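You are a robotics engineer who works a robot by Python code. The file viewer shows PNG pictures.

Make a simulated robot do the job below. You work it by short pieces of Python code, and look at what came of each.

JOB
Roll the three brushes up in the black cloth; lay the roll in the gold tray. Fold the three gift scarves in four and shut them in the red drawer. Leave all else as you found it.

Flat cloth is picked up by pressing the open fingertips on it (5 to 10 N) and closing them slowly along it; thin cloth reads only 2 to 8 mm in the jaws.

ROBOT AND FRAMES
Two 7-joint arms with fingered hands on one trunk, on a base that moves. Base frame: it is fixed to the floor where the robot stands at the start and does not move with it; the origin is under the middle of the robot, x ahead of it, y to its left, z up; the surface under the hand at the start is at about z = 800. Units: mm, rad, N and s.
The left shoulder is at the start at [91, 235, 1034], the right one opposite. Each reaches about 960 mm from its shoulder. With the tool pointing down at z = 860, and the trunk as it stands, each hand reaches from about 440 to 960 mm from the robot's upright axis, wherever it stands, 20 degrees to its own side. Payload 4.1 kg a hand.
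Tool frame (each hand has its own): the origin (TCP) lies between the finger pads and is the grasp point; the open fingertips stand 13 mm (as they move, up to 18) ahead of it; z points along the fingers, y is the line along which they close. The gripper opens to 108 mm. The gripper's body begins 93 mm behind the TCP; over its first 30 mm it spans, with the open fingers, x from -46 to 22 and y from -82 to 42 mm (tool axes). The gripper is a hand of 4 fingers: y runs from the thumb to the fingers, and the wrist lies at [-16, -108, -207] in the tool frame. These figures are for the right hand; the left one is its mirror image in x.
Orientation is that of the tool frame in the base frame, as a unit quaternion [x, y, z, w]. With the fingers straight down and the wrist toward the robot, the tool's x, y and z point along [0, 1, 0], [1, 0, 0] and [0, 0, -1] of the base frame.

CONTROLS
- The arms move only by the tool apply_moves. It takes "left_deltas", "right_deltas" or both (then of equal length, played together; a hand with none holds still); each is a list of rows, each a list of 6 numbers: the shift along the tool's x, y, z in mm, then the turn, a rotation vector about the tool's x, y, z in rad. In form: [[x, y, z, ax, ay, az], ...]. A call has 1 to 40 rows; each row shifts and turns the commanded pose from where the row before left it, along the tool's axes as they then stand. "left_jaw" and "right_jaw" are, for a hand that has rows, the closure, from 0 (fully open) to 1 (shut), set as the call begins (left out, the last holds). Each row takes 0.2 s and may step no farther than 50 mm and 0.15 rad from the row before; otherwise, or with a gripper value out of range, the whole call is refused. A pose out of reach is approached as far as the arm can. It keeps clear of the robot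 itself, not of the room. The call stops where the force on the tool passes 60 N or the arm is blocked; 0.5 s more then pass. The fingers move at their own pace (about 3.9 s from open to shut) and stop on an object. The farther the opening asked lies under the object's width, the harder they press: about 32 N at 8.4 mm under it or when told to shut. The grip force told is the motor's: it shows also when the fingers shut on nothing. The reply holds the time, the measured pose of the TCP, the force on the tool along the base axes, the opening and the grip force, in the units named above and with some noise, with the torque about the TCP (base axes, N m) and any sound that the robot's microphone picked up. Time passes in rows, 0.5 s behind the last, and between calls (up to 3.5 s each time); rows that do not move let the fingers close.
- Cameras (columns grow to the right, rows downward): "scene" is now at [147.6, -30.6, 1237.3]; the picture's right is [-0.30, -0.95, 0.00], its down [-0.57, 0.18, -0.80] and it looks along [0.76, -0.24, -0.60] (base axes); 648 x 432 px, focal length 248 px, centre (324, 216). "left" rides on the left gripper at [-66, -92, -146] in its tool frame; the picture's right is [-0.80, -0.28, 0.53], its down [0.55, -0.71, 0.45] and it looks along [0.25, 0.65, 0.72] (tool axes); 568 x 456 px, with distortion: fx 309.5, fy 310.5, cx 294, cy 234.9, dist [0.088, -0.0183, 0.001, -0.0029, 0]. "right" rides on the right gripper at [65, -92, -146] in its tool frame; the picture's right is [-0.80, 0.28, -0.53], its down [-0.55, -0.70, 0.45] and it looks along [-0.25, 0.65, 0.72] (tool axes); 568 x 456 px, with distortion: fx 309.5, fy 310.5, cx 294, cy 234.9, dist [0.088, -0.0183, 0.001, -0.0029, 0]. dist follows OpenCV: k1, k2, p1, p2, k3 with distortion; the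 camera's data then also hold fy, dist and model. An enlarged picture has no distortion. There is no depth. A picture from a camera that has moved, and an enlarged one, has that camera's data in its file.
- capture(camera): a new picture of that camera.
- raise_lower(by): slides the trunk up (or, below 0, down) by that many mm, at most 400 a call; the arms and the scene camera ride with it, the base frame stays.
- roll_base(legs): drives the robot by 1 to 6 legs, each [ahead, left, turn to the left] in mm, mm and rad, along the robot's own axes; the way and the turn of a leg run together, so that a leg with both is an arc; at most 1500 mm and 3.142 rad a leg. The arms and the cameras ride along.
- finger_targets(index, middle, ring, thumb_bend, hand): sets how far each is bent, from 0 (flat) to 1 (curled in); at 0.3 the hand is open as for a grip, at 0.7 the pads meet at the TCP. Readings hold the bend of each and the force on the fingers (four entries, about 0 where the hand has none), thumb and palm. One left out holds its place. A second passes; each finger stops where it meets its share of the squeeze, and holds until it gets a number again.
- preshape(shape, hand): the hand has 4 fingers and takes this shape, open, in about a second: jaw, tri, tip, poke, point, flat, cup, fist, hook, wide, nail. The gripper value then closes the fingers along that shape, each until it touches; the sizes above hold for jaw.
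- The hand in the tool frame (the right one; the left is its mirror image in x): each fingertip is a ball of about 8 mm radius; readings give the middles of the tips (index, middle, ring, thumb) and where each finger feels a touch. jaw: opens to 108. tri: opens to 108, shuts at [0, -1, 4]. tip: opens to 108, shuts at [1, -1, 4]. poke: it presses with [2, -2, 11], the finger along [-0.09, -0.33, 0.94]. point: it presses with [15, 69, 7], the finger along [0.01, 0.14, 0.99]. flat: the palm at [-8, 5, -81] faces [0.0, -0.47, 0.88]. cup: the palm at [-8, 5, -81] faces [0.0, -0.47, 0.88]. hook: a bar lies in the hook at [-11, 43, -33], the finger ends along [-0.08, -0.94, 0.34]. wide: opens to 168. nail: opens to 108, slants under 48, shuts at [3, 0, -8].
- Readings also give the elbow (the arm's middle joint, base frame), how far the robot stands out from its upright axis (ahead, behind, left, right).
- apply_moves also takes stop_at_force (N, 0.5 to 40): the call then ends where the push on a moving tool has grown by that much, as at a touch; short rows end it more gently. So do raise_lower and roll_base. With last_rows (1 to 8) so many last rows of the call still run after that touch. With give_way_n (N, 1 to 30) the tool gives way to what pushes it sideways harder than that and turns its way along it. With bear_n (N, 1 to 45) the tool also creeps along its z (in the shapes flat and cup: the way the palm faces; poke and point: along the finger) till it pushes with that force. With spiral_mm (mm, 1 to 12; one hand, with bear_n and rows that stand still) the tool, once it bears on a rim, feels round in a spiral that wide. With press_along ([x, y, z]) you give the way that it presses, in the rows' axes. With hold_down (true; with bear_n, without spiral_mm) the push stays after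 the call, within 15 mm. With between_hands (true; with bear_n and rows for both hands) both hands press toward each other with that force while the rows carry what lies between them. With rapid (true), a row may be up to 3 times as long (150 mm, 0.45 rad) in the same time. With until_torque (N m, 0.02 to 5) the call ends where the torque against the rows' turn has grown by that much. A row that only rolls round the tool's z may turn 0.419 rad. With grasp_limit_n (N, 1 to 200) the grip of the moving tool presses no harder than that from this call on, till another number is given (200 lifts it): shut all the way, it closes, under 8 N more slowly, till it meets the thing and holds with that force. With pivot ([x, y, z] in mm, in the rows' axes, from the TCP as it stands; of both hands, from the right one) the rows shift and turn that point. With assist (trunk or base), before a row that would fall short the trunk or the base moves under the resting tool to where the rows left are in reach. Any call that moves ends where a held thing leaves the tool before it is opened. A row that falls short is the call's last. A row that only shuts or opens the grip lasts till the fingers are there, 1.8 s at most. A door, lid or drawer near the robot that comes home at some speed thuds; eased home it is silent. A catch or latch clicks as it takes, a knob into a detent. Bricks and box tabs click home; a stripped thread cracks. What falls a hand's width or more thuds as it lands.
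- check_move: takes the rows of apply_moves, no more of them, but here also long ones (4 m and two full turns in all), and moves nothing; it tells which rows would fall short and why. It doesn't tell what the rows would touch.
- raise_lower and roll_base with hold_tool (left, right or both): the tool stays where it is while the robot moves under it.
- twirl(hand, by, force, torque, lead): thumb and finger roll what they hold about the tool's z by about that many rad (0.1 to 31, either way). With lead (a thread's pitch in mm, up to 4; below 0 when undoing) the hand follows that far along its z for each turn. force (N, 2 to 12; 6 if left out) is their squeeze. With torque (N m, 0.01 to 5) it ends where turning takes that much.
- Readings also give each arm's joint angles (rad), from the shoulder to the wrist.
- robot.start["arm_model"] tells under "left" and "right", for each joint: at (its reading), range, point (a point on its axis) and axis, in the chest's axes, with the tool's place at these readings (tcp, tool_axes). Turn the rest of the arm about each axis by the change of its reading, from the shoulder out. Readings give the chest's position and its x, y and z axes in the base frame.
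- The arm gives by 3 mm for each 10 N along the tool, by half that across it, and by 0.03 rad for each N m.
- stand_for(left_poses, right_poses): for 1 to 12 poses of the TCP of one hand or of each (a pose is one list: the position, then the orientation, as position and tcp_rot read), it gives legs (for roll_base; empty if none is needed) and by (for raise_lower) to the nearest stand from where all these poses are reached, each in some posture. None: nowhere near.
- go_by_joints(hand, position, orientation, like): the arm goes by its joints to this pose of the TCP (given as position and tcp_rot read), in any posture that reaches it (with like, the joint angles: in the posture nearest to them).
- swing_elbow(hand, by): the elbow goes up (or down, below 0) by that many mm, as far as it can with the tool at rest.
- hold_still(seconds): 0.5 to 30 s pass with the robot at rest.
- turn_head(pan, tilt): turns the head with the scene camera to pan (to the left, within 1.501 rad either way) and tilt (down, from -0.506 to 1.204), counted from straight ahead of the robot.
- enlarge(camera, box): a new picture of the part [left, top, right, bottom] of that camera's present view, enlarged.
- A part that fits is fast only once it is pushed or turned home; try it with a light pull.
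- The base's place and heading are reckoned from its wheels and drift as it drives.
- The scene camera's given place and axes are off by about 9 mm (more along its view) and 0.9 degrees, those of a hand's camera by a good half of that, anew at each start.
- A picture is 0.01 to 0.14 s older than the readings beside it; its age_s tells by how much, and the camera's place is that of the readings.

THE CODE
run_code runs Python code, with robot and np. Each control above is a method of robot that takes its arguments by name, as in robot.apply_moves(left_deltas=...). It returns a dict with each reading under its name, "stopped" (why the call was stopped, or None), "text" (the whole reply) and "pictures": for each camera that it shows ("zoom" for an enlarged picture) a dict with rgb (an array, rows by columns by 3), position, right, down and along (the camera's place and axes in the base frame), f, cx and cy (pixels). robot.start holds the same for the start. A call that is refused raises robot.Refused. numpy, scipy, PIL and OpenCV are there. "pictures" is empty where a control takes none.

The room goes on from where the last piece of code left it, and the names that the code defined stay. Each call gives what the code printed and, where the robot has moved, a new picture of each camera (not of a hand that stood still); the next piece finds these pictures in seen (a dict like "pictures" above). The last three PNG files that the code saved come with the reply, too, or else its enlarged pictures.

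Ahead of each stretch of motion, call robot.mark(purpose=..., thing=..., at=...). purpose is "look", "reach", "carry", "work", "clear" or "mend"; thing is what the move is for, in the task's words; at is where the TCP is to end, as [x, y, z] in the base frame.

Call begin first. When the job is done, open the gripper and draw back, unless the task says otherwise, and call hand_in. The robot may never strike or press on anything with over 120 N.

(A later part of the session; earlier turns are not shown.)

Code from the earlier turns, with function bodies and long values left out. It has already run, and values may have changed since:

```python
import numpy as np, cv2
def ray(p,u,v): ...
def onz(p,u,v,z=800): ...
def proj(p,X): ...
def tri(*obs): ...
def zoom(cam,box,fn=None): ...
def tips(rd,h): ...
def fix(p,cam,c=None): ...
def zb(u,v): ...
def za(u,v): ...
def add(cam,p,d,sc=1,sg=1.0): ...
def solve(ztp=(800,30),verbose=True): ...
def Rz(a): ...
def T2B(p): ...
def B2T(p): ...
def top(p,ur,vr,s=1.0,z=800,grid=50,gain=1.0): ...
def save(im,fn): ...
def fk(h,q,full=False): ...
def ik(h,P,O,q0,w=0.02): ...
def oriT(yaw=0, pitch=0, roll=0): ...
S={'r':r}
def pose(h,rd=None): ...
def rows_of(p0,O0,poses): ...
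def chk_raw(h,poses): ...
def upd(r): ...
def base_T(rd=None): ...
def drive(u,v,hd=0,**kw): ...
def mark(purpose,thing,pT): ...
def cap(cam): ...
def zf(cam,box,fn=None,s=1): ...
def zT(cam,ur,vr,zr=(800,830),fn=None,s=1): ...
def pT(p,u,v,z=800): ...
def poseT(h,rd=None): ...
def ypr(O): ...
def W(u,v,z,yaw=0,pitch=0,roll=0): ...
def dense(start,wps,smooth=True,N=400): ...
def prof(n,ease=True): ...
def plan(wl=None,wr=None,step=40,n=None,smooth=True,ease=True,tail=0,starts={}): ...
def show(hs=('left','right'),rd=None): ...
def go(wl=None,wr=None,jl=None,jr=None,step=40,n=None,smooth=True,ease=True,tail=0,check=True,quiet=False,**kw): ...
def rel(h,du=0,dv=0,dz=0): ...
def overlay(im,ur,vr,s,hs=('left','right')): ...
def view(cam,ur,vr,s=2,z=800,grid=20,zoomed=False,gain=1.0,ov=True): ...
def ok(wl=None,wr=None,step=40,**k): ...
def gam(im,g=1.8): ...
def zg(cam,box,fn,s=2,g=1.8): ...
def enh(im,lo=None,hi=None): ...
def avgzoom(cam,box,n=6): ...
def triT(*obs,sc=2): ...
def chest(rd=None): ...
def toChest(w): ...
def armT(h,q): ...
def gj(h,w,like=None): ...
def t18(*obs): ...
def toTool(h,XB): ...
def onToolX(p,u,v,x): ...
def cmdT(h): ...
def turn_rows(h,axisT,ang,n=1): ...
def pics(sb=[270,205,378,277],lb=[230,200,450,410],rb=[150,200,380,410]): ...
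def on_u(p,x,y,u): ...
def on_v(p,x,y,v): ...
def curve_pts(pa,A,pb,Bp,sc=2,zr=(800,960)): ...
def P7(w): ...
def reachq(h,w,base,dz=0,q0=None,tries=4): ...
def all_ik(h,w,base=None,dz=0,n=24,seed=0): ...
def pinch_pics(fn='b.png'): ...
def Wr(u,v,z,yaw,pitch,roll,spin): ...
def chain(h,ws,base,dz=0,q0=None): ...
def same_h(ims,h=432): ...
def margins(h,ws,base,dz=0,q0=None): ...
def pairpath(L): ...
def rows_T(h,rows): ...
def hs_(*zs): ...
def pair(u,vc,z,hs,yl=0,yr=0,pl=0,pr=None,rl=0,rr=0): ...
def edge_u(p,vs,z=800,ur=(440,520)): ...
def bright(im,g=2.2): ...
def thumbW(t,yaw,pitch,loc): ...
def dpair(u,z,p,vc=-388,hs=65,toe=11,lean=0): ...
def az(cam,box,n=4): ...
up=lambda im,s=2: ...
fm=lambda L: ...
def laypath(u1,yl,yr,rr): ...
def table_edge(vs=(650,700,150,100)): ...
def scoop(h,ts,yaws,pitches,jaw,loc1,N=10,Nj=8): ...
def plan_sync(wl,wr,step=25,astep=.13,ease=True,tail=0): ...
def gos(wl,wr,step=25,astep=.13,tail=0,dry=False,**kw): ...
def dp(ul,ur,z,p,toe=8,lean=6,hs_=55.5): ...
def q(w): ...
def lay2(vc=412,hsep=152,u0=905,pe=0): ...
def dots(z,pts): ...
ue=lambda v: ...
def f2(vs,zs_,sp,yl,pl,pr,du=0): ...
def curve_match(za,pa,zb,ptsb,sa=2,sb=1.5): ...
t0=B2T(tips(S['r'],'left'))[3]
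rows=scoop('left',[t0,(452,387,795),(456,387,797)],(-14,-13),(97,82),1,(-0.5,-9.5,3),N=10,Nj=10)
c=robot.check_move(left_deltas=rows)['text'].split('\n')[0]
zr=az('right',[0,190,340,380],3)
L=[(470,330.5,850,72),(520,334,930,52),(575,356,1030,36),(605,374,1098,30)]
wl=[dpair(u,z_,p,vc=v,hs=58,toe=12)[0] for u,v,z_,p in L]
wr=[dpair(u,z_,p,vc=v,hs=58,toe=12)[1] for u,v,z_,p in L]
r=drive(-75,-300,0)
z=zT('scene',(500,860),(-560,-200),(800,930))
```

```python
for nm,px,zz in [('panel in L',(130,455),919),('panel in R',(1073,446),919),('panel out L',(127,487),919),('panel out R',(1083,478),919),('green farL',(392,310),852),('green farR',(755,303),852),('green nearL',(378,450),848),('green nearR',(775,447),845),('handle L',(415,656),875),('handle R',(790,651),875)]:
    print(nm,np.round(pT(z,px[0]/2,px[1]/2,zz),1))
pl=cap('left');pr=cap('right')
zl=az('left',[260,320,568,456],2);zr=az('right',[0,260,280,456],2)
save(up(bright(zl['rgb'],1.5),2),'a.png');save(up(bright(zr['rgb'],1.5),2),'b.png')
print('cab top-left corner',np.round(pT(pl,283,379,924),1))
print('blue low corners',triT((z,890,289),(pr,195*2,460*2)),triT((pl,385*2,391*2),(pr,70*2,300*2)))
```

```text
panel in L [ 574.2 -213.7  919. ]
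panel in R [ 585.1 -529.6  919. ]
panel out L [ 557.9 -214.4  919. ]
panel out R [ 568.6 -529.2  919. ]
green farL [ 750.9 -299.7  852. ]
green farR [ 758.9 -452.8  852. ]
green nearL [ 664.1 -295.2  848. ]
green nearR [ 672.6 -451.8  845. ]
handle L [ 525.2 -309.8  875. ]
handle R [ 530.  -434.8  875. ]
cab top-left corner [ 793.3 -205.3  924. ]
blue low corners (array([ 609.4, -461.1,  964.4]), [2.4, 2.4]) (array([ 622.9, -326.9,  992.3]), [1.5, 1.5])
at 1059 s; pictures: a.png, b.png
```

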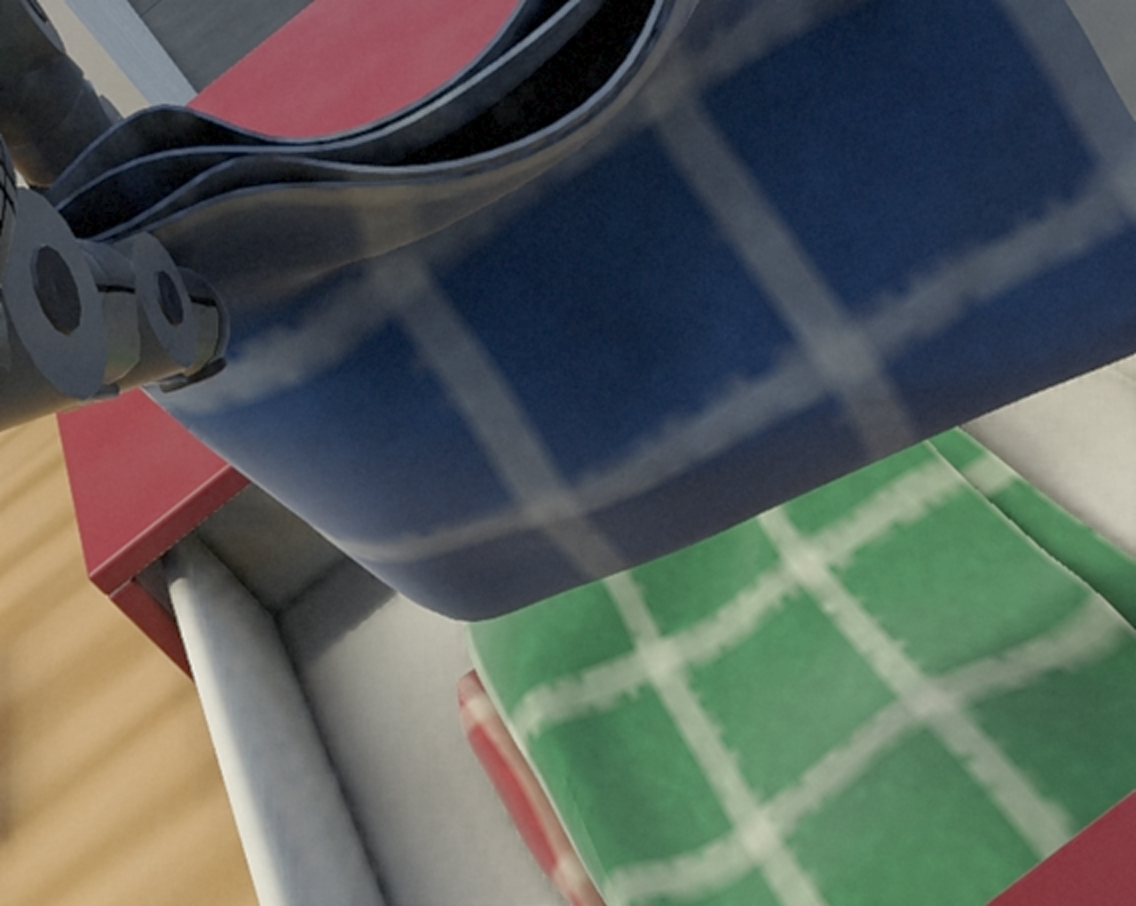

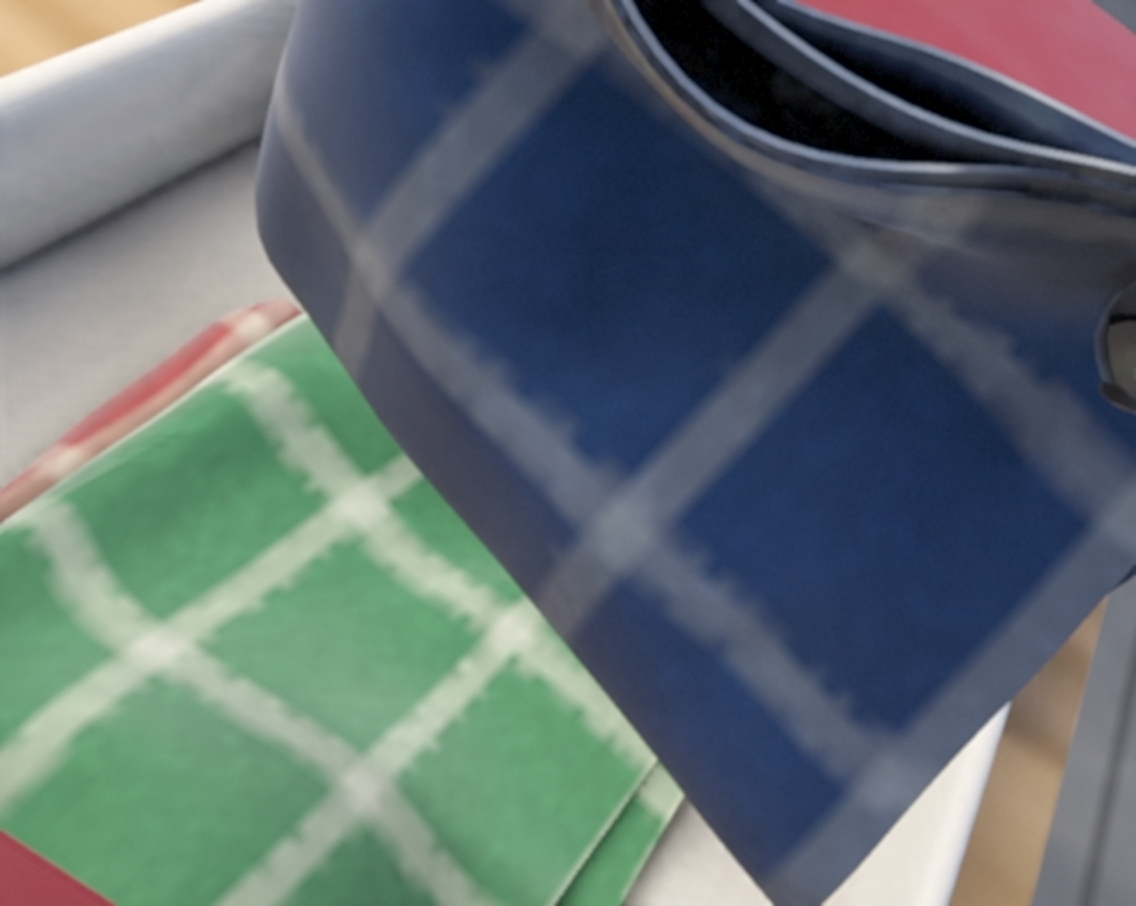

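```python
print(triT((z,498,397),(zl,657,660),(zr,362,505)),triT((z,623,401),(zl,803,560),(zr,517,630)),triT((zl,755,838),(zr,160,650)),triT((zl,932,700),(zr,360,785)))
vc=-376
Lq=[(700,1090,30,12,0),(762,1036,28,12,0),(760,999,24,11,1),(736,963,18,10,3),(694,916,10,9,5),(650,879,2,8,6)]
wl=[W(u-2,vc+58,z_,-toe+2,p,-ln) for u,z_,p,toe,ln in Lq];wr=[W(u+2,vc-58,z_,toe+2,p,ln) for u,z_,p,toe,ln in Lq]
gos(wl,wr,step=22,dry=True)
```

```text
(array([ 716.7, -343.7,  834.2]), [0.7, 0.8, 0.7]) (array([ 715.8, -396. ,  833.4]), [0.3, 1.1, 0.8]) (array([ 662.5, -337.3,  833.8]), [0.6, 0.6]) (array([ 649.3, -392.3,  858.4]), [0.5, 0.5])
20 rows; sep 116 116 every row is in reach
at 1059 s; pictures: scene
```

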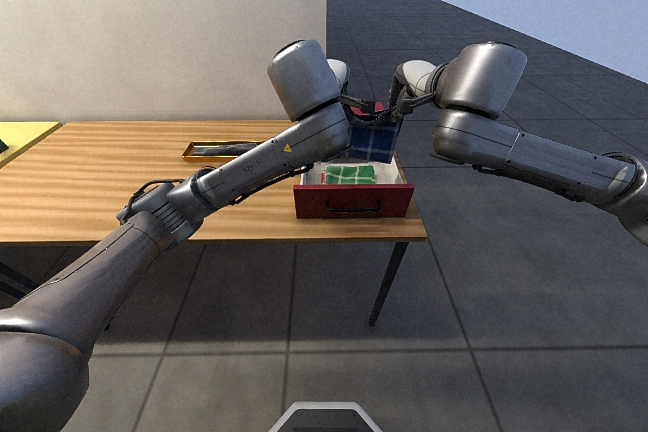

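```python
Lq=[(700,1088,30,12,0),(763,1032,28,12,0),(761,992,24,11,1),(737,957,18,10,3),(695,910,10,9,5),(651,873,2,8,6)]
wl=[W(u-2,vc+58,z_,-toe+2,p,-ln) for u,z_,p,toe,ln in Lq];wr=[W(u+2,vc-58,z_,toe+2,p,ln) for u,z_,p,toe,ln in Lq]
r=gos(wl,wr,step=22)
z=zT('scene',(560,860),(-540,-210),(820,930));save(up(bright(z['rgb'],1.4),2),'a.png')
```

```text
21 rows; sep 116 116 every row is in reach
left [ 649.4 -318.3  873.2] ypr [-5.9  2.3 -6.1] F [ 0.1 -1.5  0.6] gap 0.0 grip 24.7 ff [0.0, 0.0, 0.0, 0.1, 0.0, 0.1] tipz [869.6 935.9 941.  868.6]
right [ 652.9 -433.8  872.8] ypr [10.   2.2  6.2] F [-0.2 -2.6  0.9] gap 0.0 grip 24.9 ff [0.0, 0.1, 0.0, 0.0, 0.1, 0.0] tipz [869.1 935.3 939.4 867.5]
None
at 1064 s; pictures: scene, right, left, a.png
```

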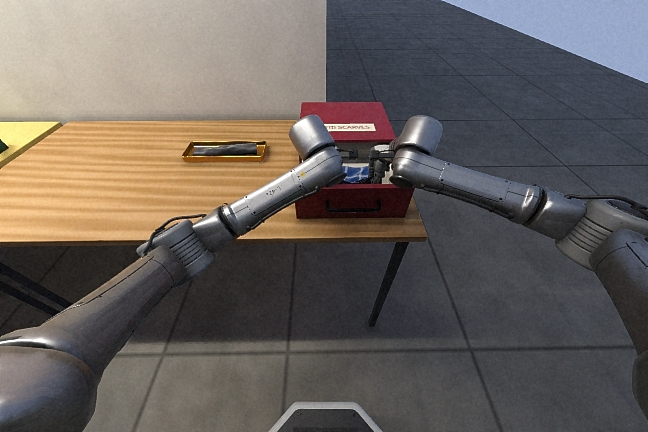

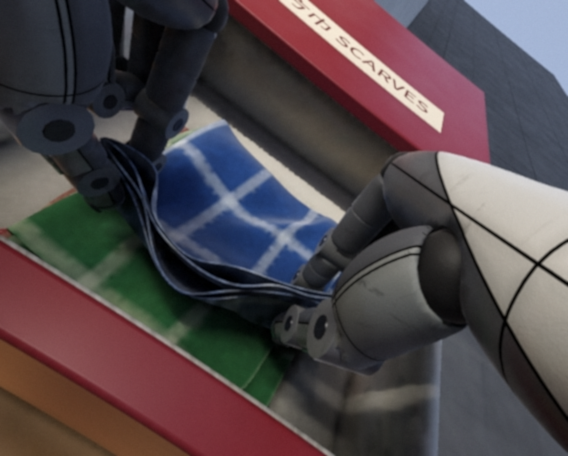

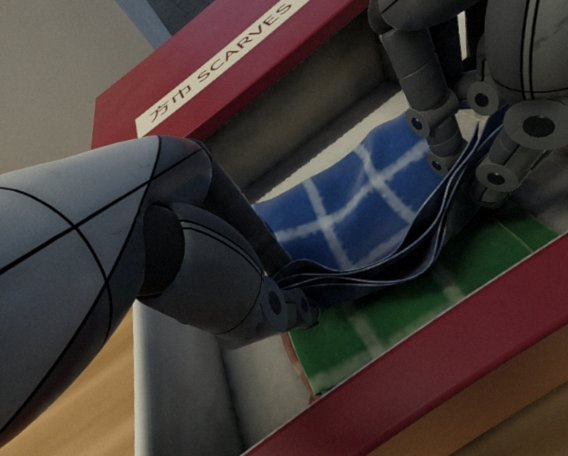

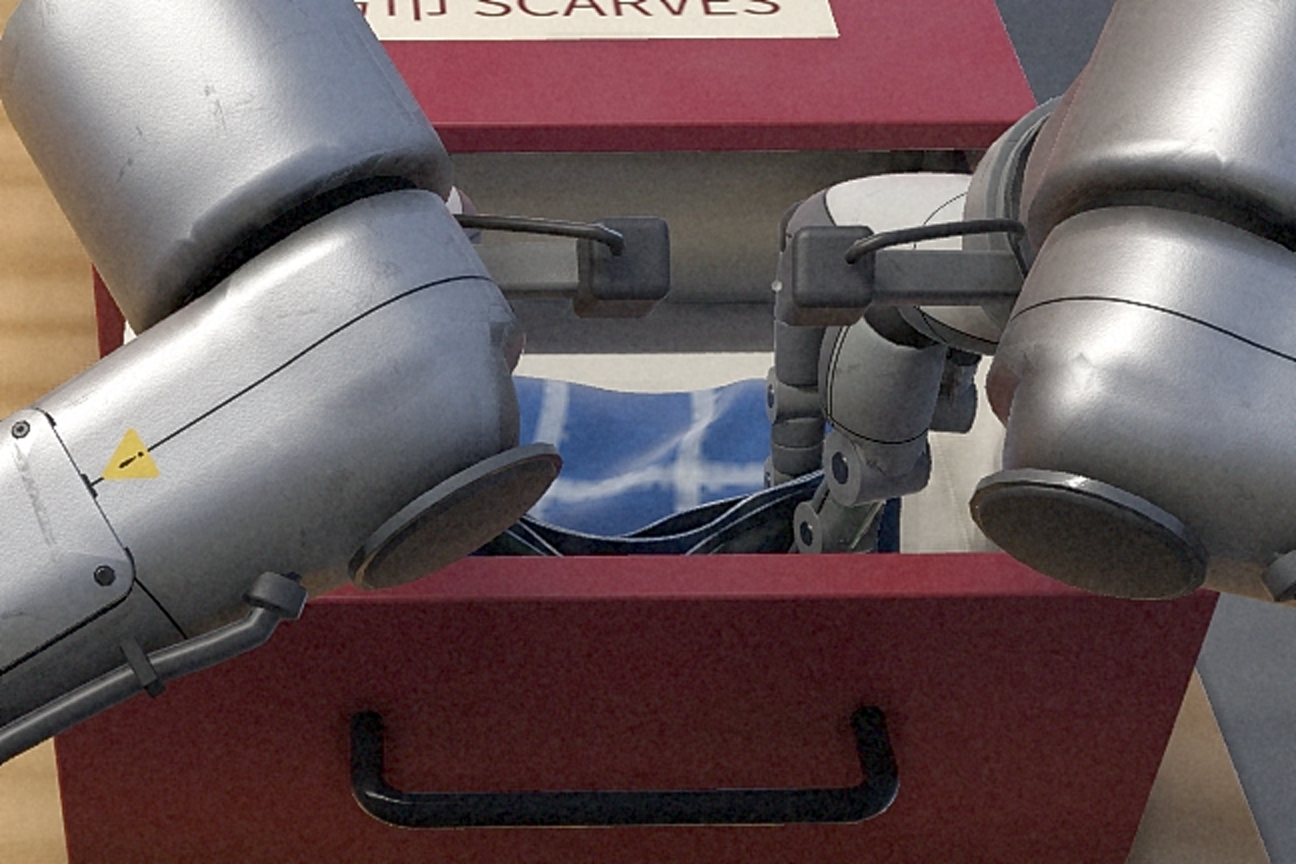

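```python
mark('clear','blue scarf, let go in the drawer',(645,-376,975))
wl=[W(641,vc+58.5,871,-6,2,-6)];wr=[W(645,vc-58.5,871,10,2,6)]
r=go(wl=wl,wr=wr,jl=.80,jr=.80,n=5,tail=1)
wl=[W(641,vc+63,900,-6,2,-6),W(645,vc+90,975,-5,3,-3)];wr=[W(645,vc-63,900,10,2,6),W(649,vc-90,975,8,3,3)]
r=gos(wl,wr,step=18)
z=zT('scene',(560,860),(-540,-210),(820,930));save(up(bright(z['rgb'],1.4),2),'a.png')
zl=az('left',[200,200,568,456],2);zr=az('right',[0,200,368,456],2)
save(up(bright(zl['rgb'],1.6),2),'b.png');save(up(bright(zr['rgb'],1.5),2),'c.png')
```

```text
left [ 641.1 -316.9  870.5] ypr [-5.9  1.7 -6.1] F [-0.1 -1.6  0.5] gap 21.3 grip 0.1 ff [0.0, 0.0, 0.0, 0.1, 0.1, 0.0] tipz [865.3 919.9 927.  866.4]
right [ 644.6 -434.1  871.3] ypr [9.9 2.1 5.8] F [-1.4 -2.2  0.7] gap 24.6 grip 0.0 ff [0.0, 0.0, 0.1, 0.0, 0.0, 0.0] tipz [867.3 921.1 927.8 867.1]
10 rows; sep 118 180 every row is in reach
left [ 645.  -286.4  975.9] ypr [-5.2  3.2 -2.9] F [-0.4 -0.2  0.5] gap 21.3 grip 0.0 ff [0.1, 0.0, 0.0, 0.1, 0.0, 0.0] tipz [ 971.2 1026.  1033.9  971.3]
right [ 649.2 -465.9  975.3] ypr [8.2 2.4 3.3] F [-1.3 -2.8  0.4] gap 24.4 grip 0.1 ff [0.1, 0.1, 0.0, 0.0, 0.1, 0.0] tipz [ 971.4 1025.7 1033.2  971. ]
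None
at 1068 s; pictures: scene, right, left, a.png, b.png, c.png
```

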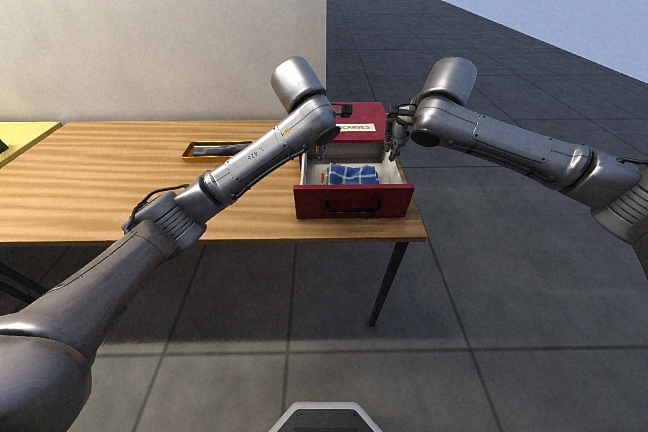

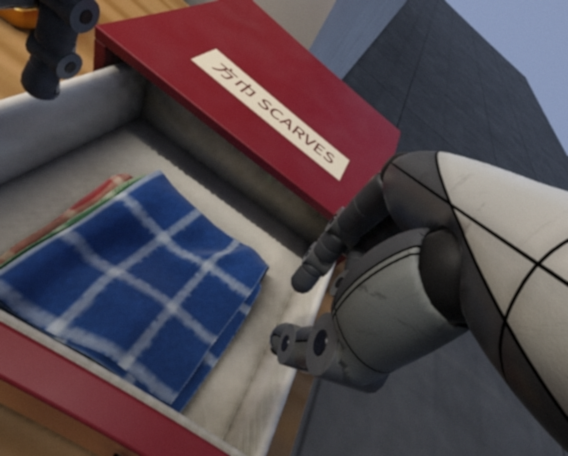

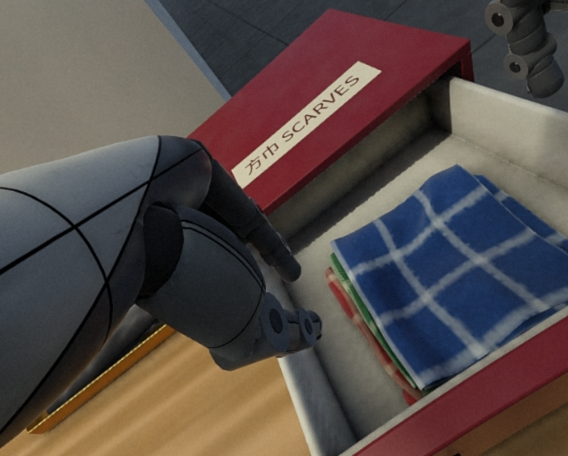

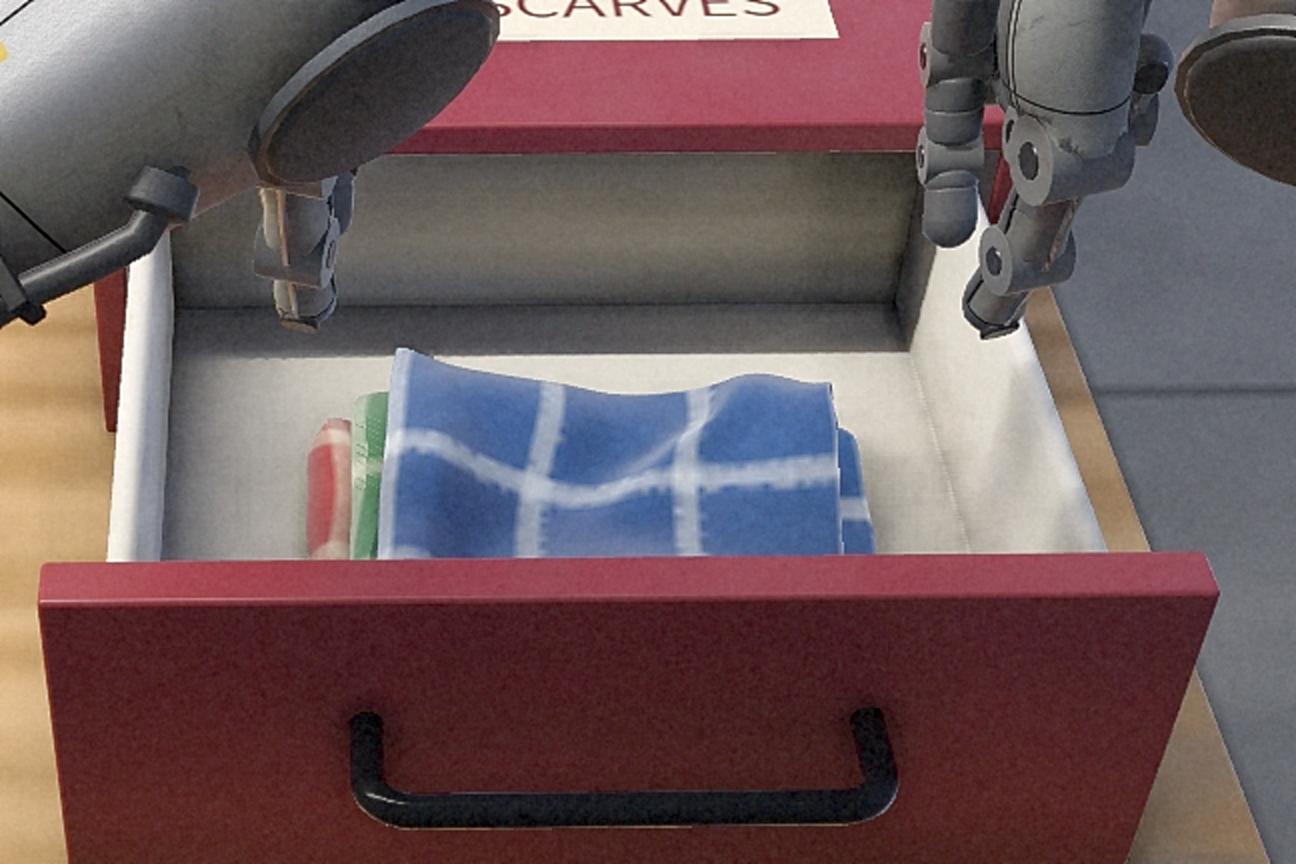

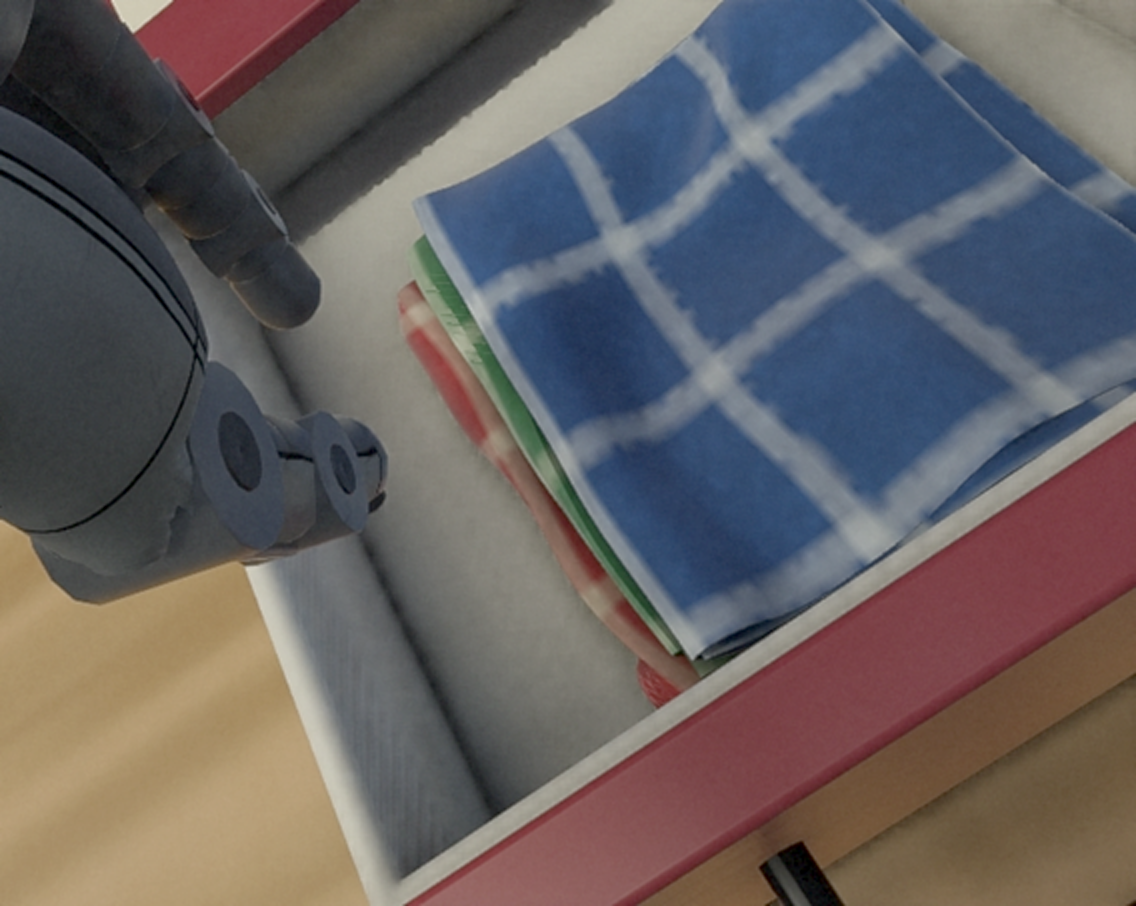

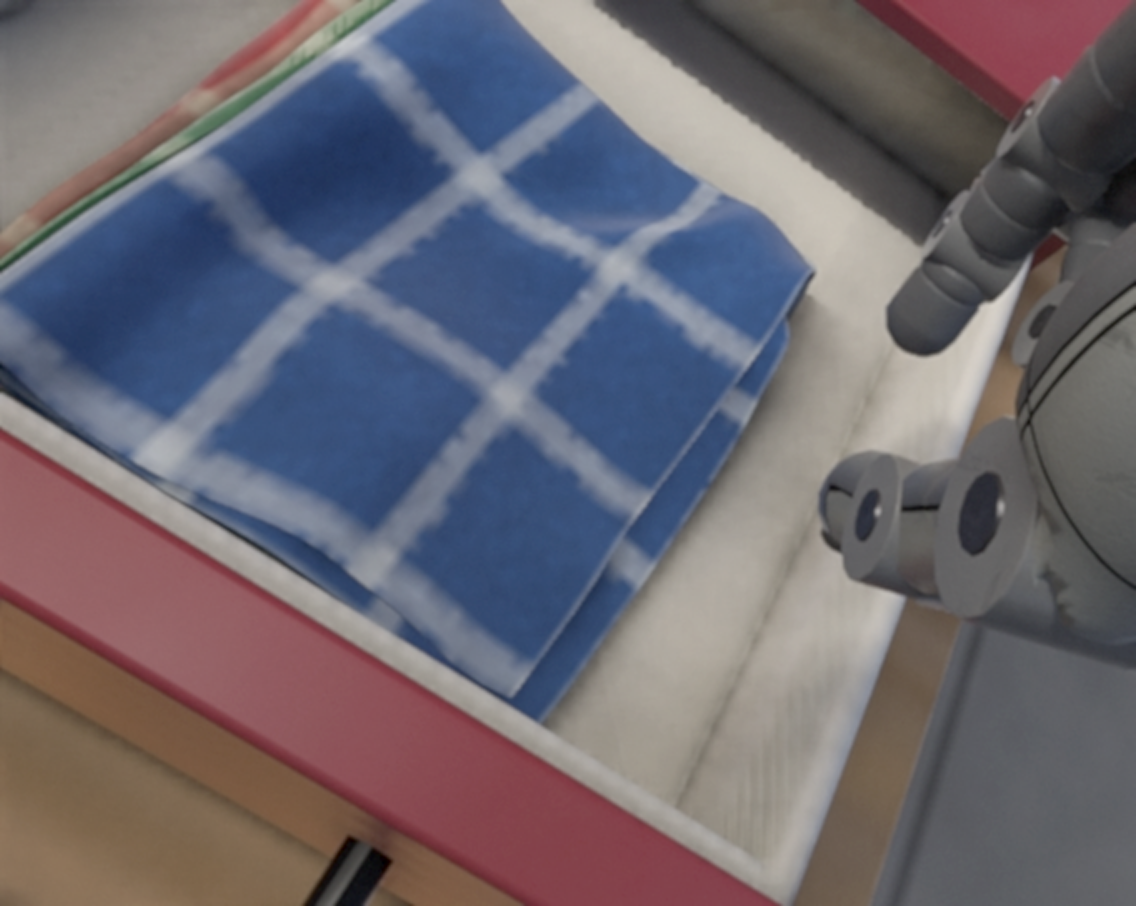

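```python
pl=cap('left');pr=cap('right')
print('far-left corner',triT((z,400,349),(zl,417,200),(pr,160*2,171*2)),'far-right',triT((z,830,384),(zr,811,270)),'near-left',triT((zl,697,656),(pr,-2*2,290*2))[0])
wl=[W(620,-220,990,-5,8,0),W(570,-90,1010,-5,15,0)]
wr=[W(590,-440,980,6,14,2),W(528,-395,955,3,32,0),W(522,-375,915,2,40,0),W(532,-373,903,2,40,0)]
o=ok(wl=wl,wr=wr,step=30);print(o)
if o[0]:
    mark('reach','red drawer, front',(532,-373,903))
    r=go(wl=wl,wr=wr,jr=1,step=26,tail=1,grasp_limit_n=25)
    print(np.round(B2T(tips(r,'right')),1)[[0,3]])
z=zT('scene',(480,860),(-540,-210),(820,930));save(up(bright(z['rgb'],1.4),1.5),'a.png')
```

```text
far-left corner (array([ 755.8, -311.3,  863.8]), [0.6, 0.9, 0.9]) far-right (array([ 748.7, -455.7,  856.2]), [0.5, 0.5]) near-left [ 607.1 -305.5  830.7]
(True, 'every row is in reach')
left [ 570.1  -90.6 1009.6] ypr [-5.3 15.1  0.2] F [-0.4 -0.2  0.2] gap 21.3 grip 0.0 ff [0.0, 0.1, 0.0, 0.0, 0.0, 0.0] tipz [1008.9 1057.8 1065.6 1001.1]
right [ 532.8 -373.1  901.4] ypr [ 2.  40.2 -0.3] F [-2.7 -2.2  2.4] gap 0.0 grip 3.1 ff [0.0, 0.0, 0.1, 0.0, 0.0, 0.0] tipz [902.4 943.4 948.2 895.2]
[[ 541.6 -370.9  902.4]
 [ 530.9 -372.1  895.2]]
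at 1072 s; pictures: scene, right, left, a.png
```

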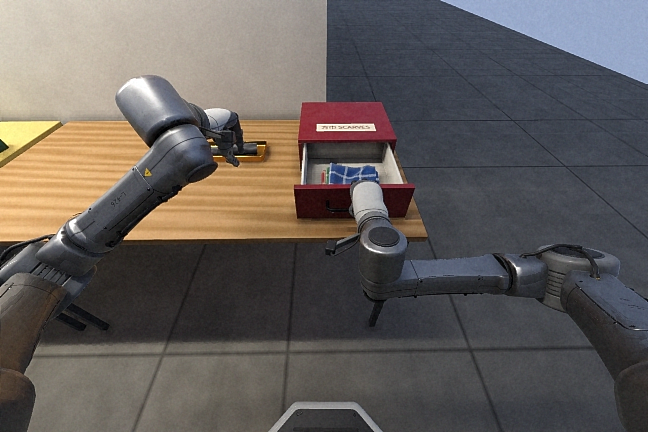

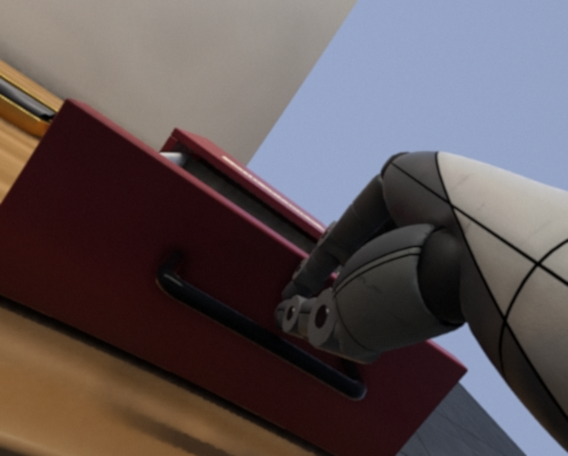

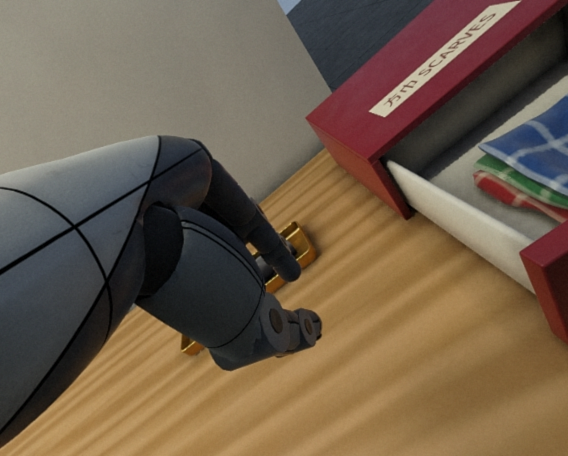

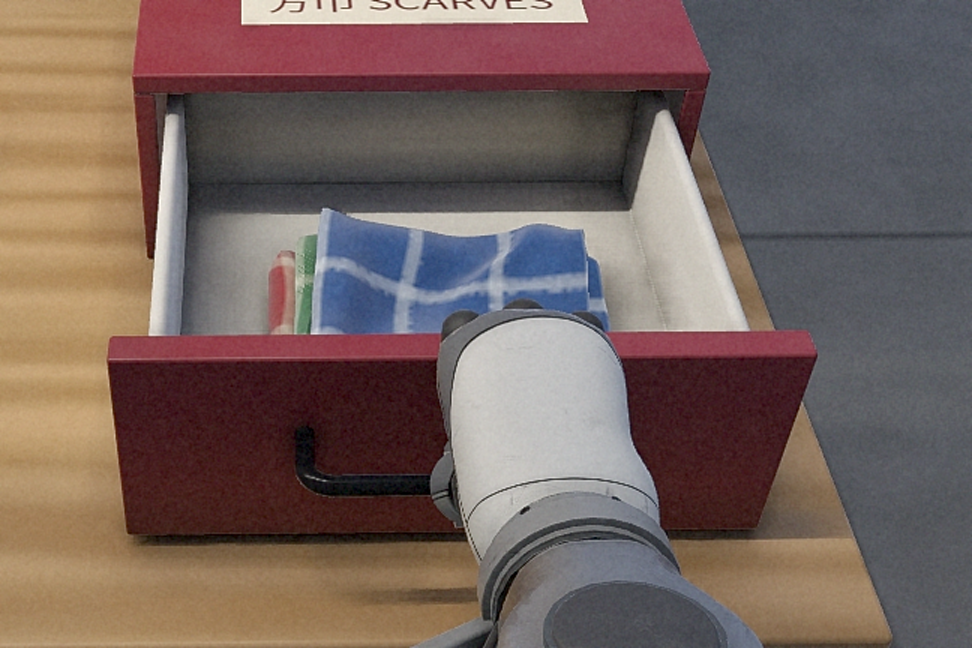

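```python
mark('work','red drawer, push it shut',(765,-365,902))
pw=lambda u:W(u,-373+(u-532)*.035,902,2,40,0)
r=go(wr=[pw(555)],step=8,quiet=True);show(['right'])
if not r['stopped']:
    r=go(wr=[pw(738)],step=18);print(r['stopped'])
z=zT('scene',(640,860),(-540,-200),(800,930));save(up(bright(z['rgb'],1.4),1.5),'a.png')
zl=az('left',[300,0,568,330],2);save(up(bright(zl['rgb'],1.6),1.5),'b.png')
```

```text
right [ 555.2 -372.   902.6] ypr [ 2.  40.2 -0.3] F [-2.4 -1.7  1.4] gap 0.2 grip 3.0 ff [0.0, 0.0, 0.0, 0.0, 0.0, 0.1] tipz [903.5 944.6 949.4 895.6]
right [ 738.1 -365.   901.3] ypr [ 2.1 40.   0.1] F [-5.1 -2.6  0.9] gap 0.4 grip 2.9 ff [0.0, 0.0, 0.0, 0.0, 0.0, 0.0] tipz [901.6 943.4 948.1 894.6]
None
at 1076 s; pictures: scene, right, a.png, b.png
```

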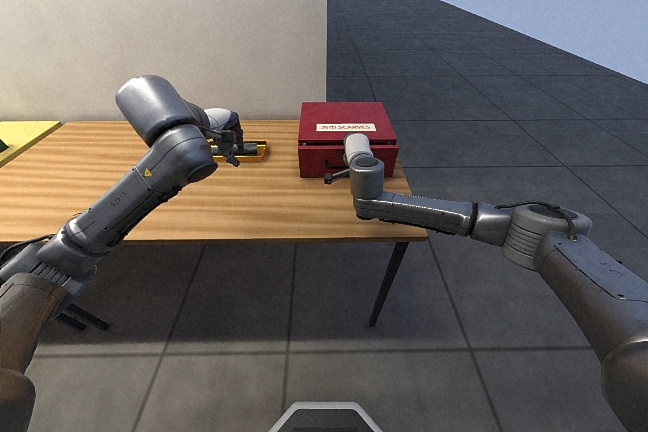

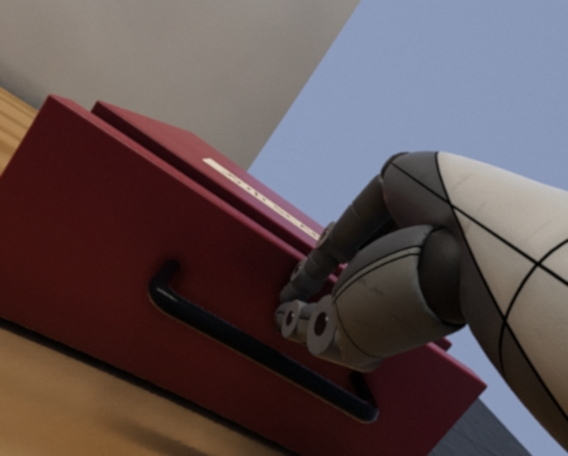

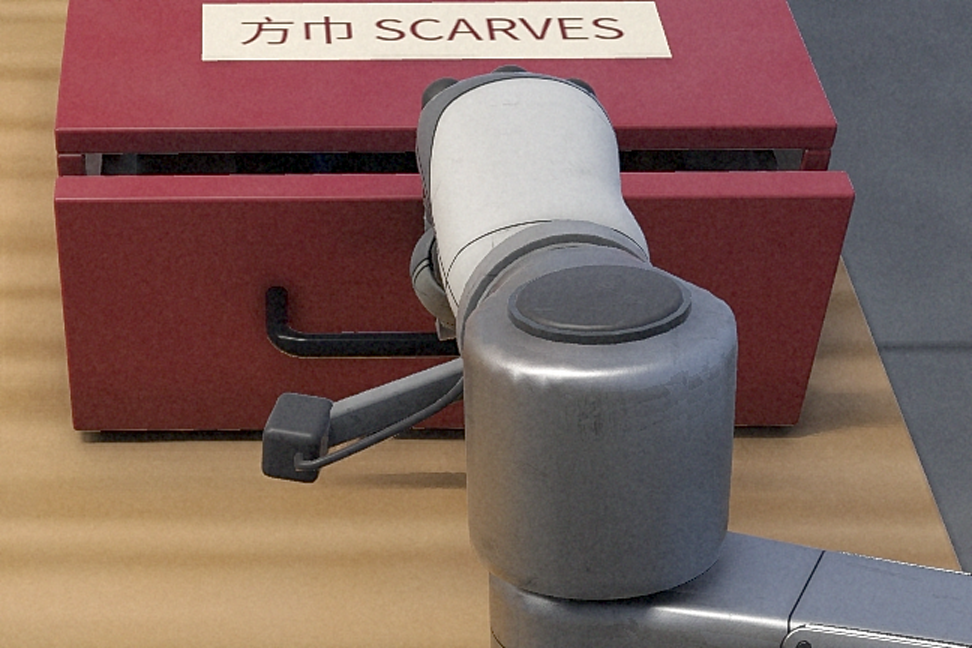

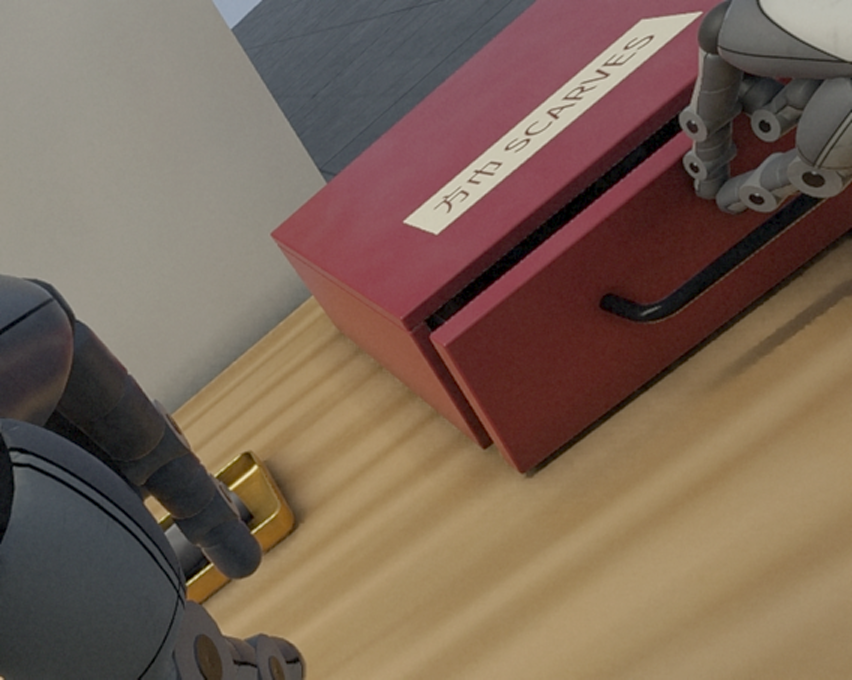

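```python
r=go(wr=[pw(776)],n=13,ease=False,stop_at_force=8);print(r['stopped'])
print([l for l in r['text'].split('\n') if 'sound' in l or 'click' in l or 'thud' in l])
zl=az('left',[390,120,568,320],3);save(up(bright(zl['rgb'],1.7),2),'b.png')
z=zT('scene',(700,860),(-540,-200),(800,930));save(up(bright(z['rgb'],1.4),1.5),'a.png')
```

```text
STOPPED: stopped in row 13 (right hand): the force on the tool changed by as much as was asked; the commanded pose now lies on the row's line, as far along as the tool got
['heard: thud']
right [ 767.1 -365.9  903.1] ypr [ 2.1 40.   0.1] F [-8.7 -5.3  1.5] gap 6.6 grip 2.7 ff [8.6, 0.1, 0.1, 0.0, 0.0, 0.0] tipz [903.2 945.2 949.9 895.2]
stopped in row 13 (right hand): the force on the tool changed by as much as was asked; the commanded pose now lies on the row's line, as far along as the tool got
['heard: thud']
at 1080 s; pictures: scene, right, b.png, a.png
```

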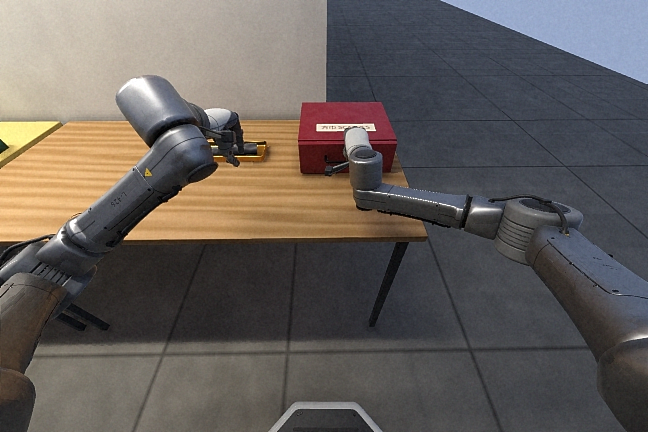

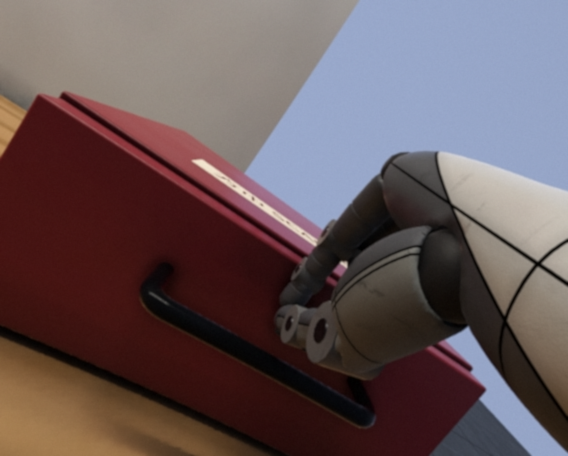

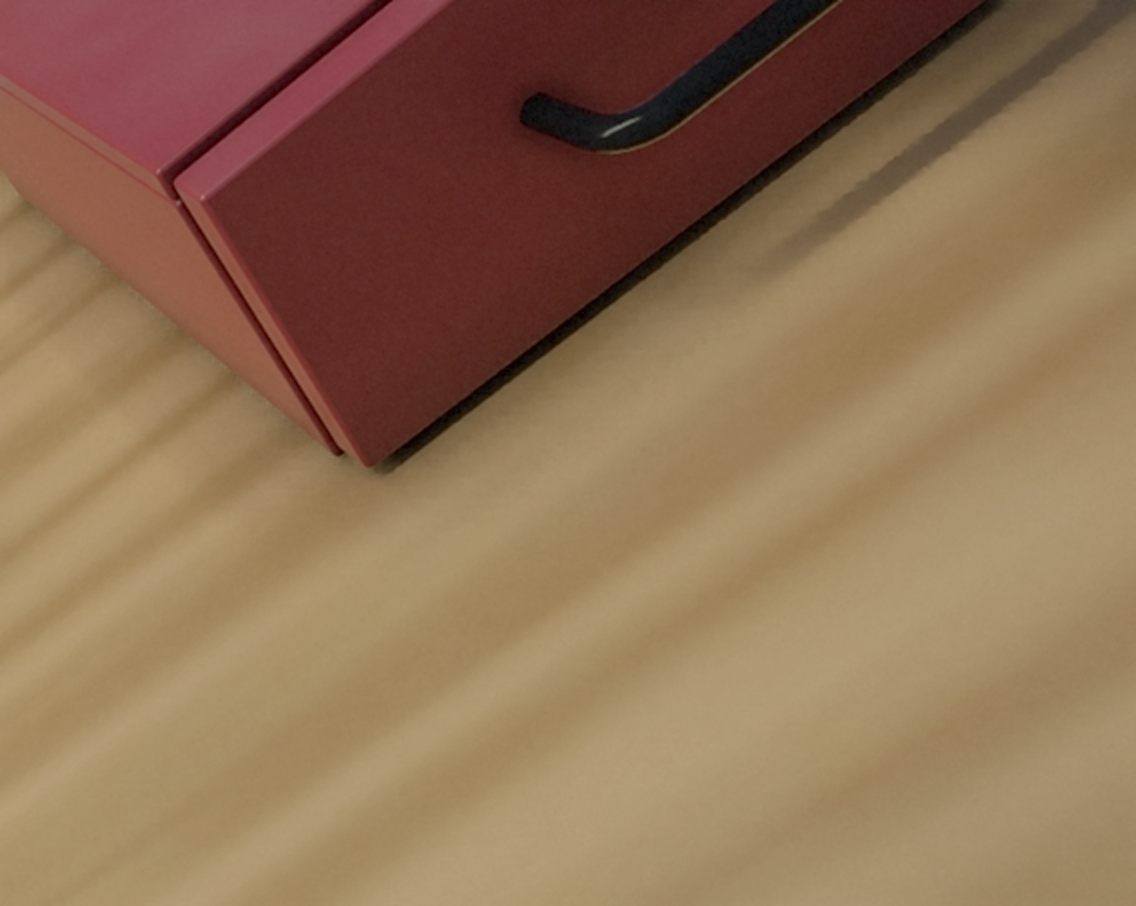

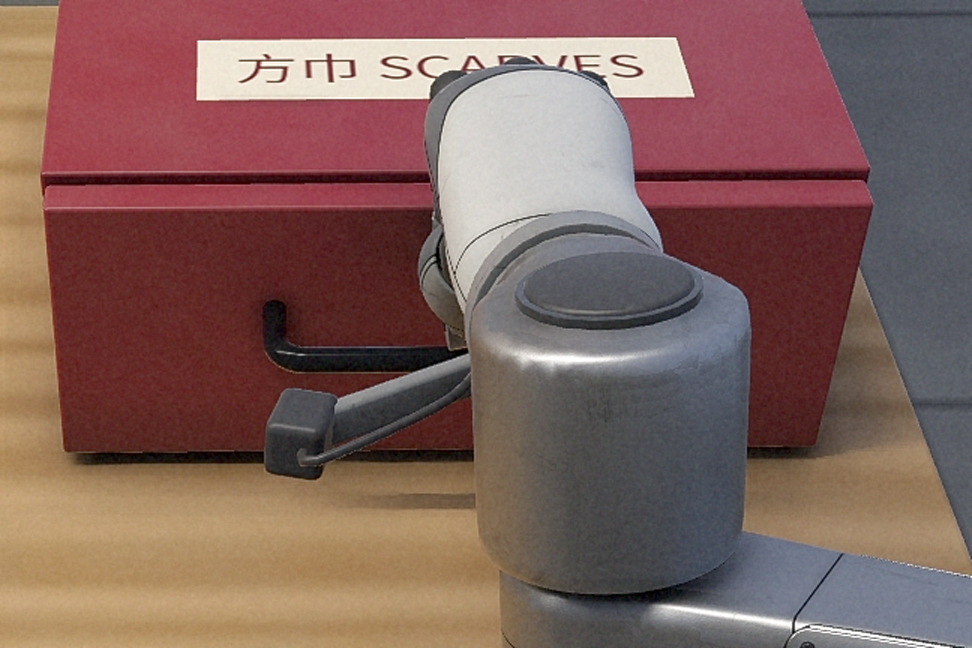

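```python
mark('clear','red drawer',(560,-480,1010))
r=go(wr=[W(735,-367,908,2,40,0)],step=14,quiet=True)
r=go(wl=[W(540,-120,1015,-5,15,0)],wr=[W(650,-400,960,3,32,0),W(560,-480,1010,5,18,0)],jl=0,jr=0,step=26,tail=6,grasp_limit_n=200)
z=zT('scene',(700,1080),(-560,-190),(800,930));save(up(bright(z['rgb'],1.4),1.5),'a.png')
z=zT('scene',(820,980),(-110,250),(800,840));save(up(bright(z['rgb'],1.6),2),'b.png')
```

```text
left [ 540.3 -121.1 1015. ] ypr [-5.3 15.1  0.2] F [ 0.4 -0.4 -0.8] gap 100.5 grip 0.0 ff [0.0, 0.1, 0.0, 0.1, 0.0, 0.0] tipz [1028.2 1063.2 1071.   997.4]
right [ 560.6 -481.  1010.3] ypr [ 4.8 17.9 -0. ] F [-2.1 -1.1  0.6] gap 100.1 grip 0.0 ff [0.0, 0.1, 0.0, 0.0, 0.0, 0.0] tipz [1025.4 1056.7 1065.8  989.5]
at 1086 s; pictures: scene, right, left, a.png, b.png
```

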